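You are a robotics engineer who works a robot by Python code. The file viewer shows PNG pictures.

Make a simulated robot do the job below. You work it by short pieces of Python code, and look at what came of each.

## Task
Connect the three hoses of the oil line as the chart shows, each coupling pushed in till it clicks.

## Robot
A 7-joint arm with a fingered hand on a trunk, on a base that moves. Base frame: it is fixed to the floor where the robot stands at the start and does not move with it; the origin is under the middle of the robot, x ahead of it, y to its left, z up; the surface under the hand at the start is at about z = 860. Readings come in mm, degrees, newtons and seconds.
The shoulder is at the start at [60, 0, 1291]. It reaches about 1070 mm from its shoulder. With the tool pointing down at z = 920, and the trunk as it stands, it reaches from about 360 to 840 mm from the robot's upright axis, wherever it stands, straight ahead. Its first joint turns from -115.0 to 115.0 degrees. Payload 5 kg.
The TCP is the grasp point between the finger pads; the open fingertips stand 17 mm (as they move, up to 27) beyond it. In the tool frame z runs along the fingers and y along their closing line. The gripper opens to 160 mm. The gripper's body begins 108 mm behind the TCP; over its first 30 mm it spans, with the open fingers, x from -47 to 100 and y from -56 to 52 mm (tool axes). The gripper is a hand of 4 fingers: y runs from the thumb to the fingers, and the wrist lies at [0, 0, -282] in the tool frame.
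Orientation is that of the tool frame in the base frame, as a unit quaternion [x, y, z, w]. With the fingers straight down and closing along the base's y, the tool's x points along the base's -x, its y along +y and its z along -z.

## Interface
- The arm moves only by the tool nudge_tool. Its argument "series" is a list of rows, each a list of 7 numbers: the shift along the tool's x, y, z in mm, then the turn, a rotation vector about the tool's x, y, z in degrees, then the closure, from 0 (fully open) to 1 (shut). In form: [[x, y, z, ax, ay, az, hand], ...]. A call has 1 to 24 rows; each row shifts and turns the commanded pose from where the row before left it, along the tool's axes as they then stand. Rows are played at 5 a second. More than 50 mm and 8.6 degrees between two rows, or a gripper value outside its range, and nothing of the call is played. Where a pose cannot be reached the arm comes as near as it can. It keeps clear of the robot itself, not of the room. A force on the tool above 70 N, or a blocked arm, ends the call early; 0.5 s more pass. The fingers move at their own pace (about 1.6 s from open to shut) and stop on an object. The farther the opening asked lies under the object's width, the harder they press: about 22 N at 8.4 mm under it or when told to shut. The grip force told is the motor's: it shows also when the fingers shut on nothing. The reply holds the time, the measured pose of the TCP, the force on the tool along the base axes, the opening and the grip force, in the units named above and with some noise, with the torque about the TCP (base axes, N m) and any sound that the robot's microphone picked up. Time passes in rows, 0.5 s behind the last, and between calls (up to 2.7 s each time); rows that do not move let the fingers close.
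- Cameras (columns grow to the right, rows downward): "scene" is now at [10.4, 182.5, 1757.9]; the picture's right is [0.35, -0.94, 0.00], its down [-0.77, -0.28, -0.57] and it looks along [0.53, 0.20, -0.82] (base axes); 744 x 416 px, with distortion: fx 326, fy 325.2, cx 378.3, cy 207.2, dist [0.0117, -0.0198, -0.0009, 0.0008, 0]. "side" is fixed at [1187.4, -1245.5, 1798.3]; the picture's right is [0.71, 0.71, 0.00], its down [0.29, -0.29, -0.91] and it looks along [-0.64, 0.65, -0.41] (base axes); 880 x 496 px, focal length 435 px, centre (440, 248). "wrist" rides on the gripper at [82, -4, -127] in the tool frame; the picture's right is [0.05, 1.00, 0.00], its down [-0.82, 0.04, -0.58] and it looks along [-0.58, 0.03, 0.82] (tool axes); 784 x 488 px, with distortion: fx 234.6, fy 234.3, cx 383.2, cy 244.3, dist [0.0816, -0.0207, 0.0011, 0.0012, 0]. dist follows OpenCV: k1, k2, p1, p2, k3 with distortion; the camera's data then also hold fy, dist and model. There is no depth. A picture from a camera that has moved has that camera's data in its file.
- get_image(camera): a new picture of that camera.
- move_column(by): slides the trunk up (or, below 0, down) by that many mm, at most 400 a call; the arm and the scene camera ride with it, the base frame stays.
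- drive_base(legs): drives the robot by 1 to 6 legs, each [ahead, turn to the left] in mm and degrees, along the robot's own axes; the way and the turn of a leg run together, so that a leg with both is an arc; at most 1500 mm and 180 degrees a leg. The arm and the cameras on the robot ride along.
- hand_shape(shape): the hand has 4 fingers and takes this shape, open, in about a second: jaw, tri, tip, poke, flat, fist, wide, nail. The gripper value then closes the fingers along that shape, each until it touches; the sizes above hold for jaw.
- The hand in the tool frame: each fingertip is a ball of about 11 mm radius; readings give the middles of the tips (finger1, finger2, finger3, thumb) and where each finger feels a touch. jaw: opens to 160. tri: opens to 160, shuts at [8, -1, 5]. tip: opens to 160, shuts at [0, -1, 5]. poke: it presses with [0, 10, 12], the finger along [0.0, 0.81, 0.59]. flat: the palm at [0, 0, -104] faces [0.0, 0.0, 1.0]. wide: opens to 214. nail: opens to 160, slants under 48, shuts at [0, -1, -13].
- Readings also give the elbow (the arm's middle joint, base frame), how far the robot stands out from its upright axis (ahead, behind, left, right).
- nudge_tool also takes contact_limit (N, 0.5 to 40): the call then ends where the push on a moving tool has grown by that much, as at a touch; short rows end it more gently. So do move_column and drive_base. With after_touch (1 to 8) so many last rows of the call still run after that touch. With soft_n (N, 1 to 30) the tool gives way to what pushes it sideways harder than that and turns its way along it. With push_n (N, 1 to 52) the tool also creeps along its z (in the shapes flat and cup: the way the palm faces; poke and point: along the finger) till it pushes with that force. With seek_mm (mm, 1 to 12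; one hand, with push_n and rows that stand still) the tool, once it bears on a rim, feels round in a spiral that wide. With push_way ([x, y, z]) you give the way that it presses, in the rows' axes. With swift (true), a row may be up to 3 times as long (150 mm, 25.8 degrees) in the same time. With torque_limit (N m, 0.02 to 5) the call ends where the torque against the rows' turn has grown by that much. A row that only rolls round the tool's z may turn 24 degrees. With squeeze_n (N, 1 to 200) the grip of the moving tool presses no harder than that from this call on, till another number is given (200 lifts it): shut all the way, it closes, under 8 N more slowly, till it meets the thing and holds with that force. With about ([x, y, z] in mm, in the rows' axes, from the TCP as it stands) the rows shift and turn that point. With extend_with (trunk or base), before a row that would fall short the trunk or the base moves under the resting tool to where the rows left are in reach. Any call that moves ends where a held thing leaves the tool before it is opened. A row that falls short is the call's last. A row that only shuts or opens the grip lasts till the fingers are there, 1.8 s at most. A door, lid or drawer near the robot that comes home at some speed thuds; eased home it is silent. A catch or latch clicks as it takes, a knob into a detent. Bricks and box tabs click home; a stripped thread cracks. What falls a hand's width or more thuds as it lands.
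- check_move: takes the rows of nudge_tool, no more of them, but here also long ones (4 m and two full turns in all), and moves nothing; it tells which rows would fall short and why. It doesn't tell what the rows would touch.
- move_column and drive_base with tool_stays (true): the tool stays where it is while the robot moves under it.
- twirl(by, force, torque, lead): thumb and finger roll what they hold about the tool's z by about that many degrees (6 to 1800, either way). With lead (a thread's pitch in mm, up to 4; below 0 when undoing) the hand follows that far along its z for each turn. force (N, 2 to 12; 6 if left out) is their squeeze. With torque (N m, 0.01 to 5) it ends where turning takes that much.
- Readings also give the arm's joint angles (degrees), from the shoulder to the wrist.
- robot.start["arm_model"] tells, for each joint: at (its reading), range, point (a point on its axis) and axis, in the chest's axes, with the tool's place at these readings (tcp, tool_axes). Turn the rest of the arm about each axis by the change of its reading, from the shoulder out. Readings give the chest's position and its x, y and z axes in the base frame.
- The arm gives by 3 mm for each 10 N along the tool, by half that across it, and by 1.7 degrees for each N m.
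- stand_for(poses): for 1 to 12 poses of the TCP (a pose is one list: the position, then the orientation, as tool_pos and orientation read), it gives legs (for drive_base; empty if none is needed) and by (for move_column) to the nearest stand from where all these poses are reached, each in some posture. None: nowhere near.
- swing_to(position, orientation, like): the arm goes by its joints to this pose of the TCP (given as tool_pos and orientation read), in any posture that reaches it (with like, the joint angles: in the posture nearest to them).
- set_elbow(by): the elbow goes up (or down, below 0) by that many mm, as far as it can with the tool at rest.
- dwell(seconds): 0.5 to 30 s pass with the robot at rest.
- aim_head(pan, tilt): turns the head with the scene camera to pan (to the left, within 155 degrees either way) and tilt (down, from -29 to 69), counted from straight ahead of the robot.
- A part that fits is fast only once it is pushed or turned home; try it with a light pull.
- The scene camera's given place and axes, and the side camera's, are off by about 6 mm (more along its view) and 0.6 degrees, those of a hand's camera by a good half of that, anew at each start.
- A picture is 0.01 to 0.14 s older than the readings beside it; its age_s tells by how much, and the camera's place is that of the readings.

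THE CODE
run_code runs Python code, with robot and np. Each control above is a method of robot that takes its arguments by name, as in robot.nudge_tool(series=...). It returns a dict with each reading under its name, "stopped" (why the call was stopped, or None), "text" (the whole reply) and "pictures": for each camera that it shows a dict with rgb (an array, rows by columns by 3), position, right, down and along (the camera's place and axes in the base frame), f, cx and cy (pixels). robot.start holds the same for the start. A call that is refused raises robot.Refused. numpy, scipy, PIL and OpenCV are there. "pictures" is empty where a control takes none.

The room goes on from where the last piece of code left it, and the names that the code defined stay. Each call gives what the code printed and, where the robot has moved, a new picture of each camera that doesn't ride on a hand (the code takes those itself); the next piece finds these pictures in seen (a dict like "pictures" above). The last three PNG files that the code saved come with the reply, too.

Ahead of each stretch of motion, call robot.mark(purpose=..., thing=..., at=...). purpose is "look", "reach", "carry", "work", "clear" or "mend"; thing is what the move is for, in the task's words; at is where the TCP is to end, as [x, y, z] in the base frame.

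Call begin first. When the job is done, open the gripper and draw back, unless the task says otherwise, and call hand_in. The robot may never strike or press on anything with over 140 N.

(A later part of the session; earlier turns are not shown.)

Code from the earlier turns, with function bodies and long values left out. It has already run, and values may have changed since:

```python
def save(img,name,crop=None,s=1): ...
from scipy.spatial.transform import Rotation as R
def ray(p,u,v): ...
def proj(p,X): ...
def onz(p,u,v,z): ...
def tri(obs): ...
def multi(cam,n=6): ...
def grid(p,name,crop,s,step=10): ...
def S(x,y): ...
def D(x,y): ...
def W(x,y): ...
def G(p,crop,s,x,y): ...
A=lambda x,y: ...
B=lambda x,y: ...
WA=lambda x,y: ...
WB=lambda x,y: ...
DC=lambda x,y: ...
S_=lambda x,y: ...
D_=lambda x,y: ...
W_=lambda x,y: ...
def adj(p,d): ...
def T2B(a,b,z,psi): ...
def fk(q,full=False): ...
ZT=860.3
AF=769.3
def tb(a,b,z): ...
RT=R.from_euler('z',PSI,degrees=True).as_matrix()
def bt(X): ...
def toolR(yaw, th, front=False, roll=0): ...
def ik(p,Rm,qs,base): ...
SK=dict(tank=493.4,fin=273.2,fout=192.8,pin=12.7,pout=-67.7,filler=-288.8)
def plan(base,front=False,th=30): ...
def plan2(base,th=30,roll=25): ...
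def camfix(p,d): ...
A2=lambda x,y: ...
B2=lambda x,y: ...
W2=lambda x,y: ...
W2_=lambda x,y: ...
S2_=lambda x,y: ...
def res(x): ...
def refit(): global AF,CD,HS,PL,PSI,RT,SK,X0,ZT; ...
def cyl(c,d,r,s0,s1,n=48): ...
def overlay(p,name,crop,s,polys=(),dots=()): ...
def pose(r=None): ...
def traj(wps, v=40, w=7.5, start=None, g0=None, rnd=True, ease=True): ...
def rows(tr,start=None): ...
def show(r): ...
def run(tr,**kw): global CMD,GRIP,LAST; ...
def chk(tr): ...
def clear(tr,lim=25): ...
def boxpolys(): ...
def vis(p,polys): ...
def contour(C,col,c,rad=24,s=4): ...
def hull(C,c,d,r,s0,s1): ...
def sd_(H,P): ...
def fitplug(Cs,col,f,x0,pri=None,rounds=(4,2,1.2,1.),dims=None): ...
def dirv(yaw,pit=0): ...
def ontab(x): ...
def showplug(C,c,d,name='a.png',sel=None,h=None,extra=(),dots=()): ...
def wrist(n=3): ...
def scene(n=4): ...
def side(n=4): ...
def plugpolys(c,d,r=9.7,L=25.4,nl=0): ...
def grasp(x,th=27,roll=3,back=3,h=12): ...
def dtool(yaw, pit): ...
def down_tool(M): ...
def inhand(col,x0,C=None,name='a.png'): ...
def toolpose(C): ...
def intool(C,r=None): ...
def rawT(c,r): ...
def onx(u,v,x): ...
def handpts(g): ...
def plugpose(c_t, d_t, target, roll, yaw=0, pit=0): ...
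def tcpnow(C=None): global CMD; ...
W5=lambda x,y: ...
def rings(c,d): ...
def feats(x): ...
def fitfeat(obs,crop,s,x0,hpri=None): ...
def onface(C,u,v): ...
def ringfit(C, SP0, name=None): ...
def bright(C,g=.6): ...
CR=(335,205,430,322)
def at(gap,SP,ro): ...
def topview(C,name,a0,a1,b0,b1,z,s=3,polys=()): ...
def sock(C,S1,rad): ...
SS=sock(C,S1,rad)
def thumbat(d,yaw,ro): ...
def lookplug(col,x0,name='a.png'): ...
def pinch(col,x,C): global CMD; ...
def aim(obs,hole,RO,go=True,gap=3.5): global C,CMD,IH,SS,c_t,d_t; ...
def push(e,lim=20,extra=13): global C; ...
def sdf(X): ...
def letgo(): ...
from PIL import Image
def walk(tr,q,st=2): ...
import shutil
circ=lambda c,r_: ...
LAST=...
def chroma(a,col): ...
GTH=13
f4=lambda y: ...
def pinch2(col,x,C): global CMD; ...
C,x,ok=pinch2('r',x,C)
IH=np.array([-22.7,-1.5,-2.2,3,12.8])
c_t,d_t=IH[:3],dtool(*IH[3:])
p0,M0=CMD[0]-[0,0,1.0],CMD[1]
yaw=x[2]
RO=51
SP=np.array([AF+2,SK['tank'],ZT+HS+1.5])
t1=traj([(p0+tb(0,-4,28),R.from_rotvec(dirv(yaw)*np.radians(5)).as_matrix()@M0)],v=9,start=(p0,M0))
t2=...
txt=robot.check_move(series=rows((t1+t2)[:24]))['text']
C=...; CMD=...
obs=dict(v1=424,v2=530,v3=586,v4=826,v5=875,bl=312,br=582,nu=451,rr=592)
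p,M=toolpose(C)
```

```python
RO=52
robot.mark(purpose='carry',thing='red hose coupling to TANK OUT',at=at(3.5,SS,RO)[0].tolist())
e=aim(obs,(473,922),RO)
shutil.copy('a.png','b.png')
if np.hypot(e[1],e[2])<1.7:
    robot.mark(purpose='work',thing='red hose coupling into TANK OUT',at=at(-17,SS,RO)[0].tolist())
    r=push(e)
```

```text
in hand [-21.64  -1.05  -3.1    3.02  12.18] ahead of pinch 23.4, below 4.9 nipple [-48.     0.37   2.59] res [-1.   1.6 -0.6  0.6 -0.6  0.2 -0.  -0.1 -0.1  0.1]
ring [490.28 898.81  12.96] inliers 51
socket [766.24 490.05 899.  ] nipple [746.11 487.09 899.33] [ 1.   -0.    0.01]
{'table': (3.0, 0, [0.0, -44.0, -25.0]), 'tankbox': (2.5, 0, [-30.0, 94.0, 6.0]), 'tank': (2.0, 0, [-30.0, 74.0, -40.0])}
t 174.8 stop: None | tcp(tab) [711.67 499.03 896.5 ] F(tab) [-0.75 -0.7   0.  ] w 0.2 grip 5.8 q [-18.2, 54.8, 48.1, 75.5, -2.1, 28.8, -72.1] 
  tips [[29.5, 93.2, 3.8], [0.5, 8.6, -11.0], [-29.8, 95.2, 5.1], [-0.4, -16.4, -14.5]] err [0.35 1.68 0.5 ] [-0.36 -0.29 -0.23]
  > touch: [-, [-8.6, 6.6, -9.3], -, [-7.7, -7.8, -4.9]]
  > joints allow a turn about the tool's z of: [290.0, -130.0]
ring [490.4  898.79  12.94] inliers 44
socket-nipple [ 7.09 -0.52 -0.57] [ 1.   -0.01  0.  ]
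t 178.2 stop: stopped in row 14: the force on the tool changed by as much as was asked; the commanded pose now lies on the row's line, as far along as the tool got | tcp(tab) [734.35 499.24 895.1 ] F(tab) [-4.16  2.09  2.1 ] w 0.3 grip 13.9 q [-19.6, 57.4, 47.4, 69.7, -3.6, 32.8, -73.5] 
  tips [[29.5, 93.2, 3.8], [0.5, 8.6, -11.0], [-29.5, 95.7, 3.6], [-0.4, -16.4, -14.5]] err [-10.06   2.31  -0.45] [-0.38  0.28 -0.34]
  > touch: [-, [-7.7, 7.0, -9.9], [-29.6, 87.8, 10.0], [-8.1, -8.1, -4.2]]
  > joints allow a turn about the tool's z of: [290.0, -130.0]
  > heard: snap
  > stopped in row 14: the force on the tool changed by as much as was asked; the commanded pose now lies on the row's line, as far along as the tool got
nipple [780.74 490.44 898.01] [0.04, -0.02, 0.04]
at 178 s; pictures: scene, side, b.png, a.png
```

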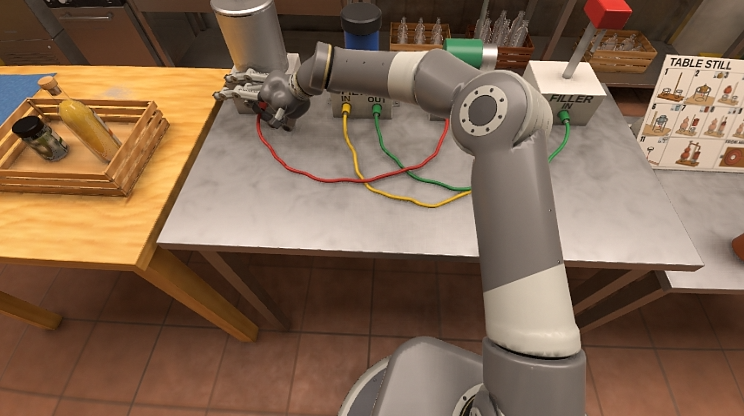

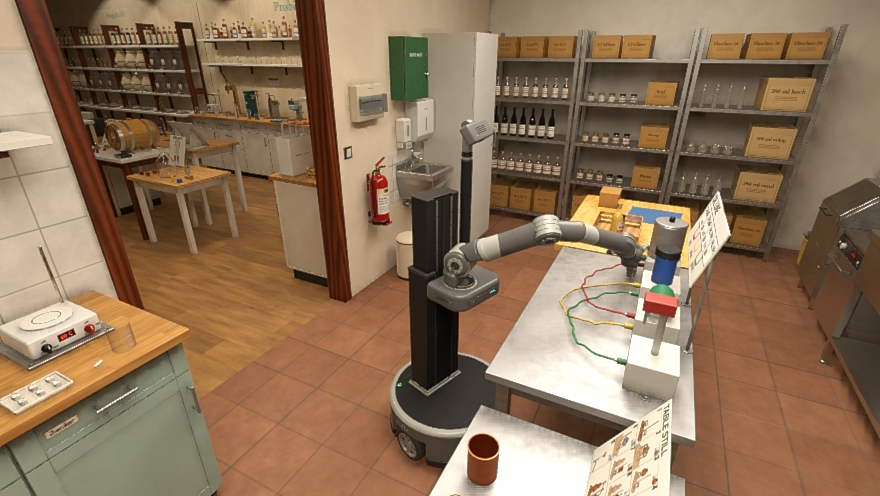

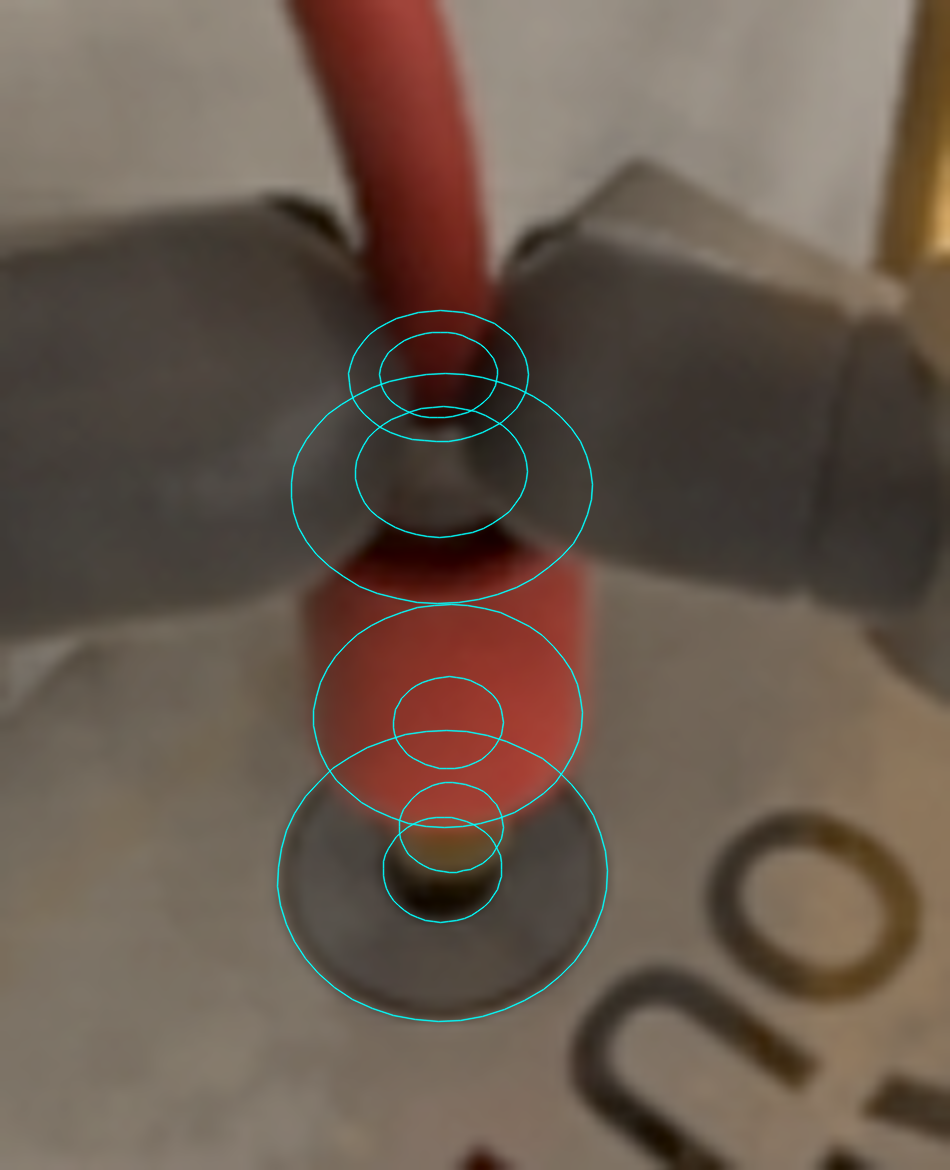

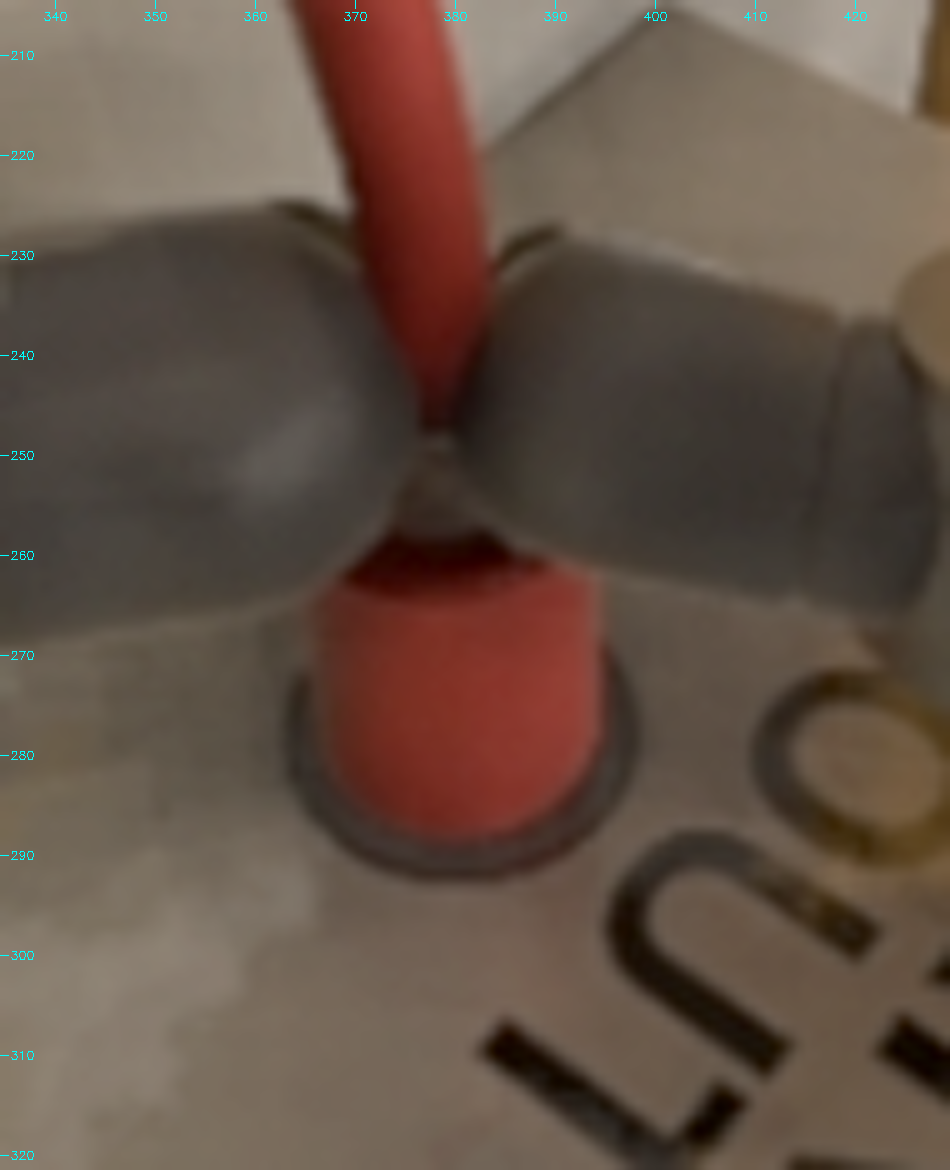

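```python
PLUGGED=['pout','fin','fout','filler','pin','tank']
CMD=toolpose(C);t1=letgo()
t2=traj([(tb(690,452,ZT+112),toolR(-3,GTH,roll=44),.8),(tb(555,370,ZT+215),toolR(-22,GTH+4,roll=14),0.)],v=34,w=6.5,start=t1[-1][:2],g0=.9)
print(len(t1),len(t2));clear(t1,30);clear(t2,50)
txt=robot.check_move(series=rows(t1+t2))['text'];print(txt)
q=walk(t1+t2,np.array(LAST['joint angles']),3)
if 'every row is in reach' in txt:
    robot.mark(purpose='clear',thing='red hose coupling in TANK OUT',at=t2[-1][0].tolist())
    r=run(t1+t2)
    C=wrist(3);Image.fromarray(bright(C,.75)['rgb']).resize((1568,976),Image.LANCZOS).save('w.png')
    sdn=side(4);Image.fromarray(sdn['rgb']).crop((520,220,720,400)).resize((1200,1080),Image.LANCZOS).save('d.png')
    sn=scene(4);Image.fromarray(sn['rgb']).crop((190,0,680,260)).resize((1470,780),Image.LANCZOS).save('s.png')
```

```text
5 9
{'table': (2.1, 0, [0.0, -44.0, -25.0]), 'tankbox': (1.2, 0, [-30.0, 94.0, 6.0]), 'tank': (0.3, 0, [-30.0, 74.0, -40.0]), 'plug tank': (2.1, 0, [0.0, -22.0, -15.0])}
{'table': (37.3, 0, [0.0, -46.0, -25.0]), 'tankbox': (40.1, 0, [-30.0, 94.0, 6.0]), 'tank': (21.3, 0, [-30.0, 85.0, -15.0]), 'plug tank': (35.1, 0, [0.0, -23.0, -15.0])}
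every row is in reach
fingertips at the last pose, as now bent (base frame): [[393.0, 620.0, 1085.0], [411.0, 530.0, 1087.0], [450.0, 613.0, 1103.0], [408.0, 505.0, 1084.0]]
[-22.  54.  40.  71.  10.  33. -82.] 0.0 wrist [ 671.  281. 1072.]
[-24.  48.  33.  76.  22.  35. -91.] 0.0 wrist [ 657.  266. 1088.]
[-34.  32.  18.  82.  19.  40. -83.] 0.0 wrist [ 603.  268. 1181.]
[-51.  19.   3.  86.  -8.  52. -53.] 0.0 wrist [ 516.  303. 1276.]
[-61.  15.  -0.  84. -31.  73. -40.] 0.0 wrist [ 454.  340. 1337.]
t 182.7 stop: None | tcp(tab) [ 555.14  374.06 1076.9 ] F(tab) [-0.76 -0.39  0.  ] w 141.5 grip 0.0 q [-43.8, 15.8, 22.0, 83.4, -39.2, 74.6, -35.2] 
  tips [[29.3, 124.7, -15.3], [-0.4, 83.8, 7.7], [-30.6, 124.7, -14.1], [0.2, -87.4, 4.3]] err [0.14 4.06 1.77] [0.4  0.05 0.23]
  > joints allow a turn about the tool's z of: [210.0, -140.0]
at 183 s; pictures: scene, side, w.png, d.png, s.png
```

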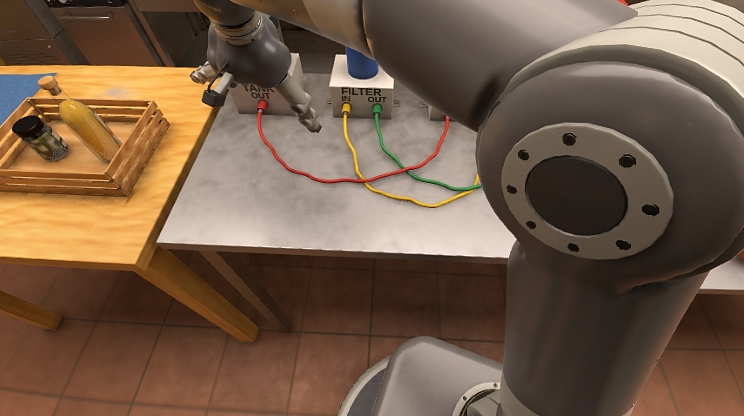

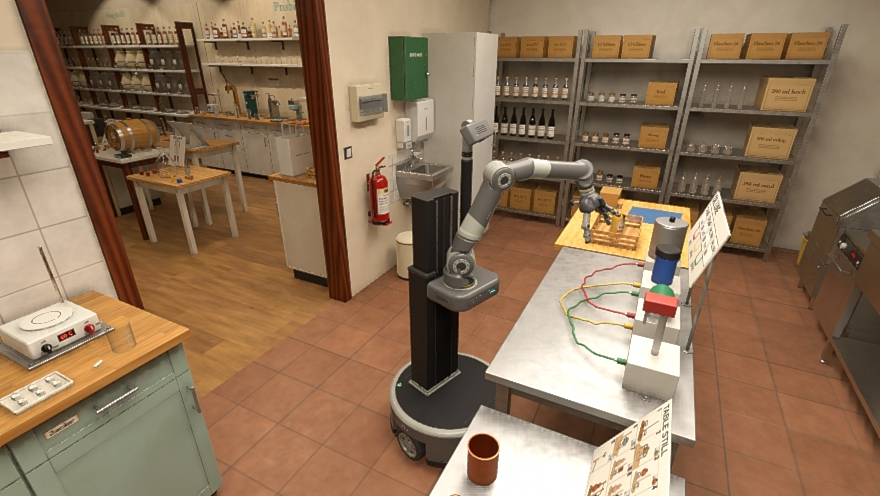

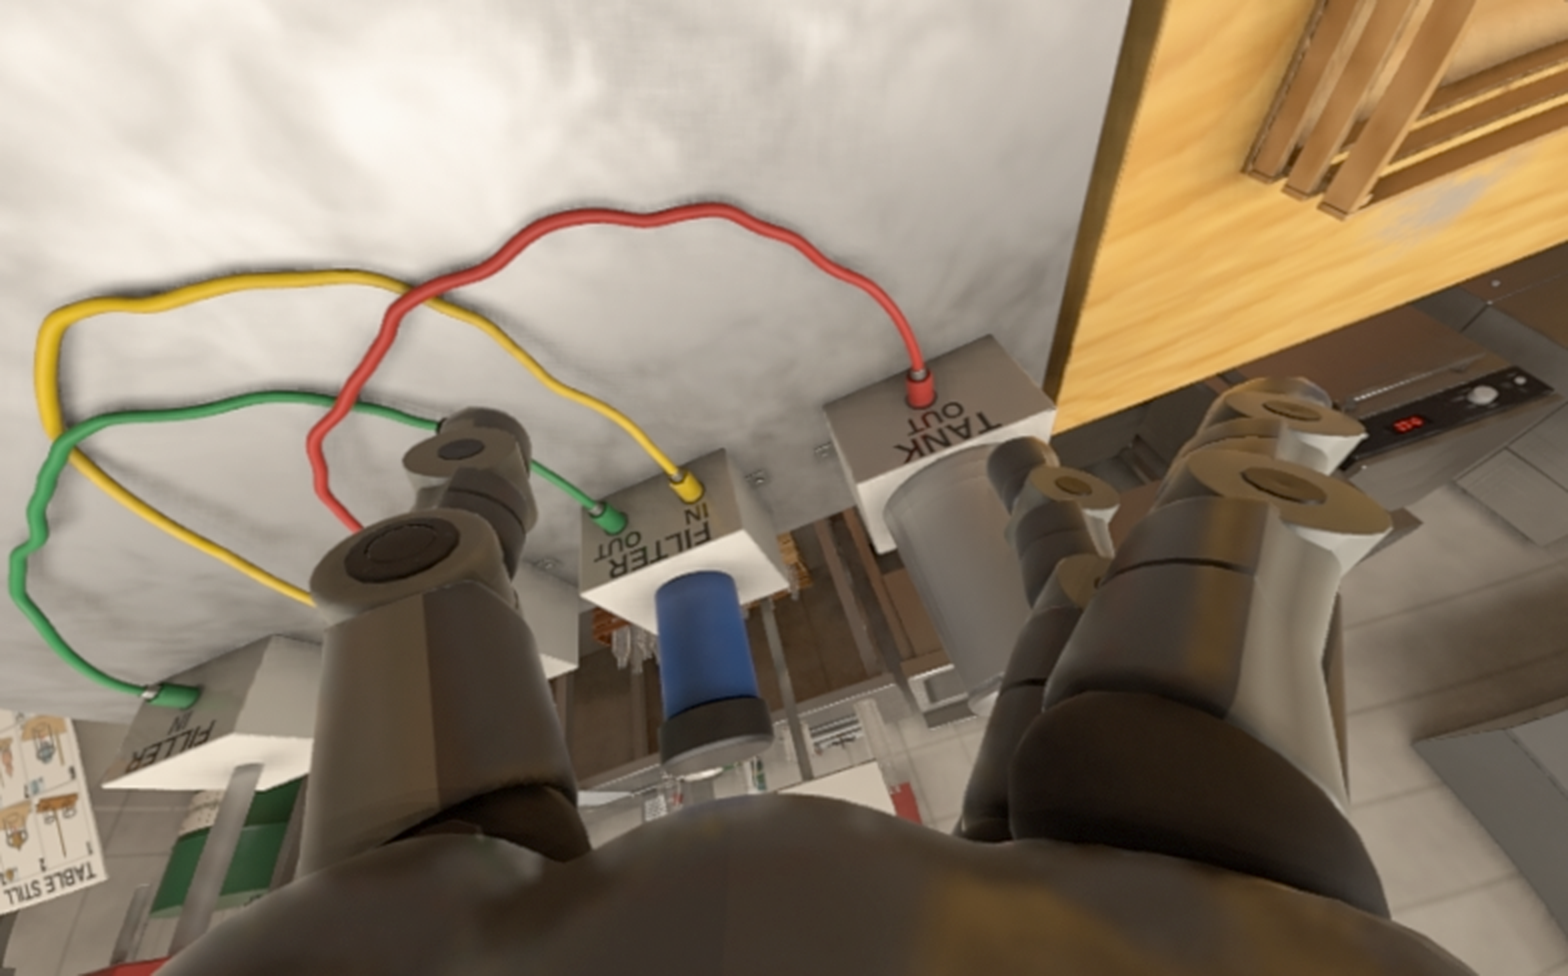

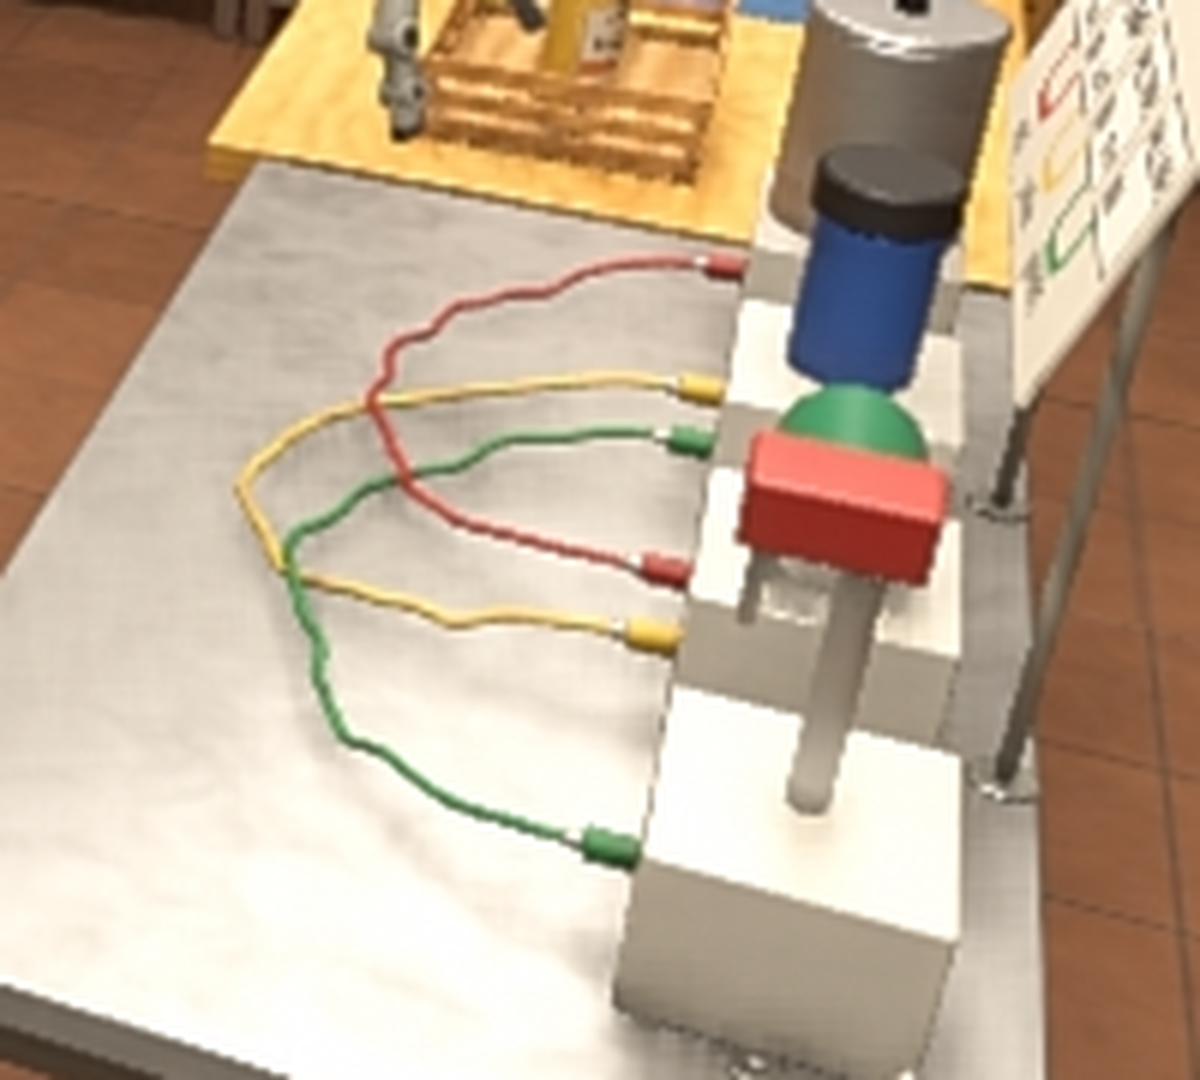

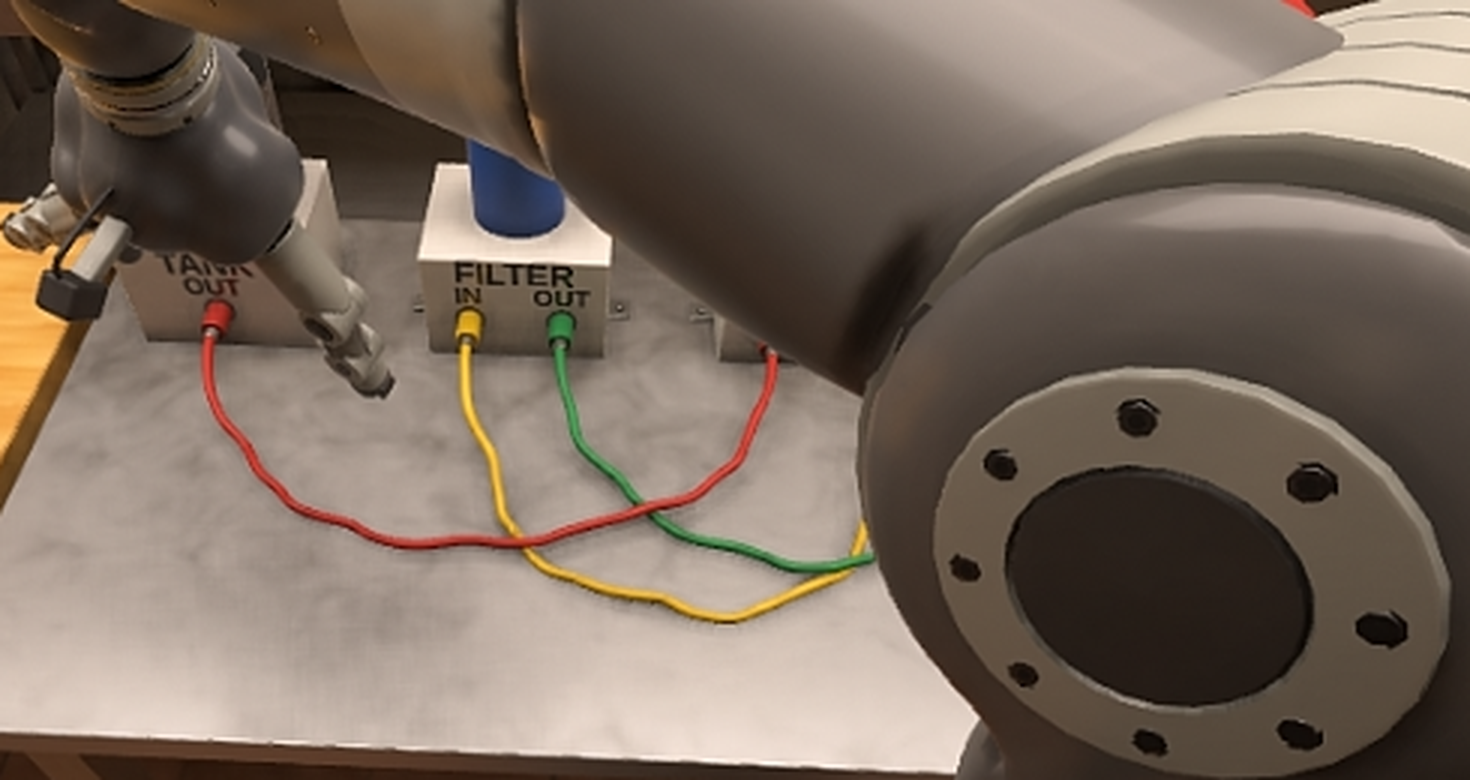

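Request:
hand_in()

```text
Handed in.
```

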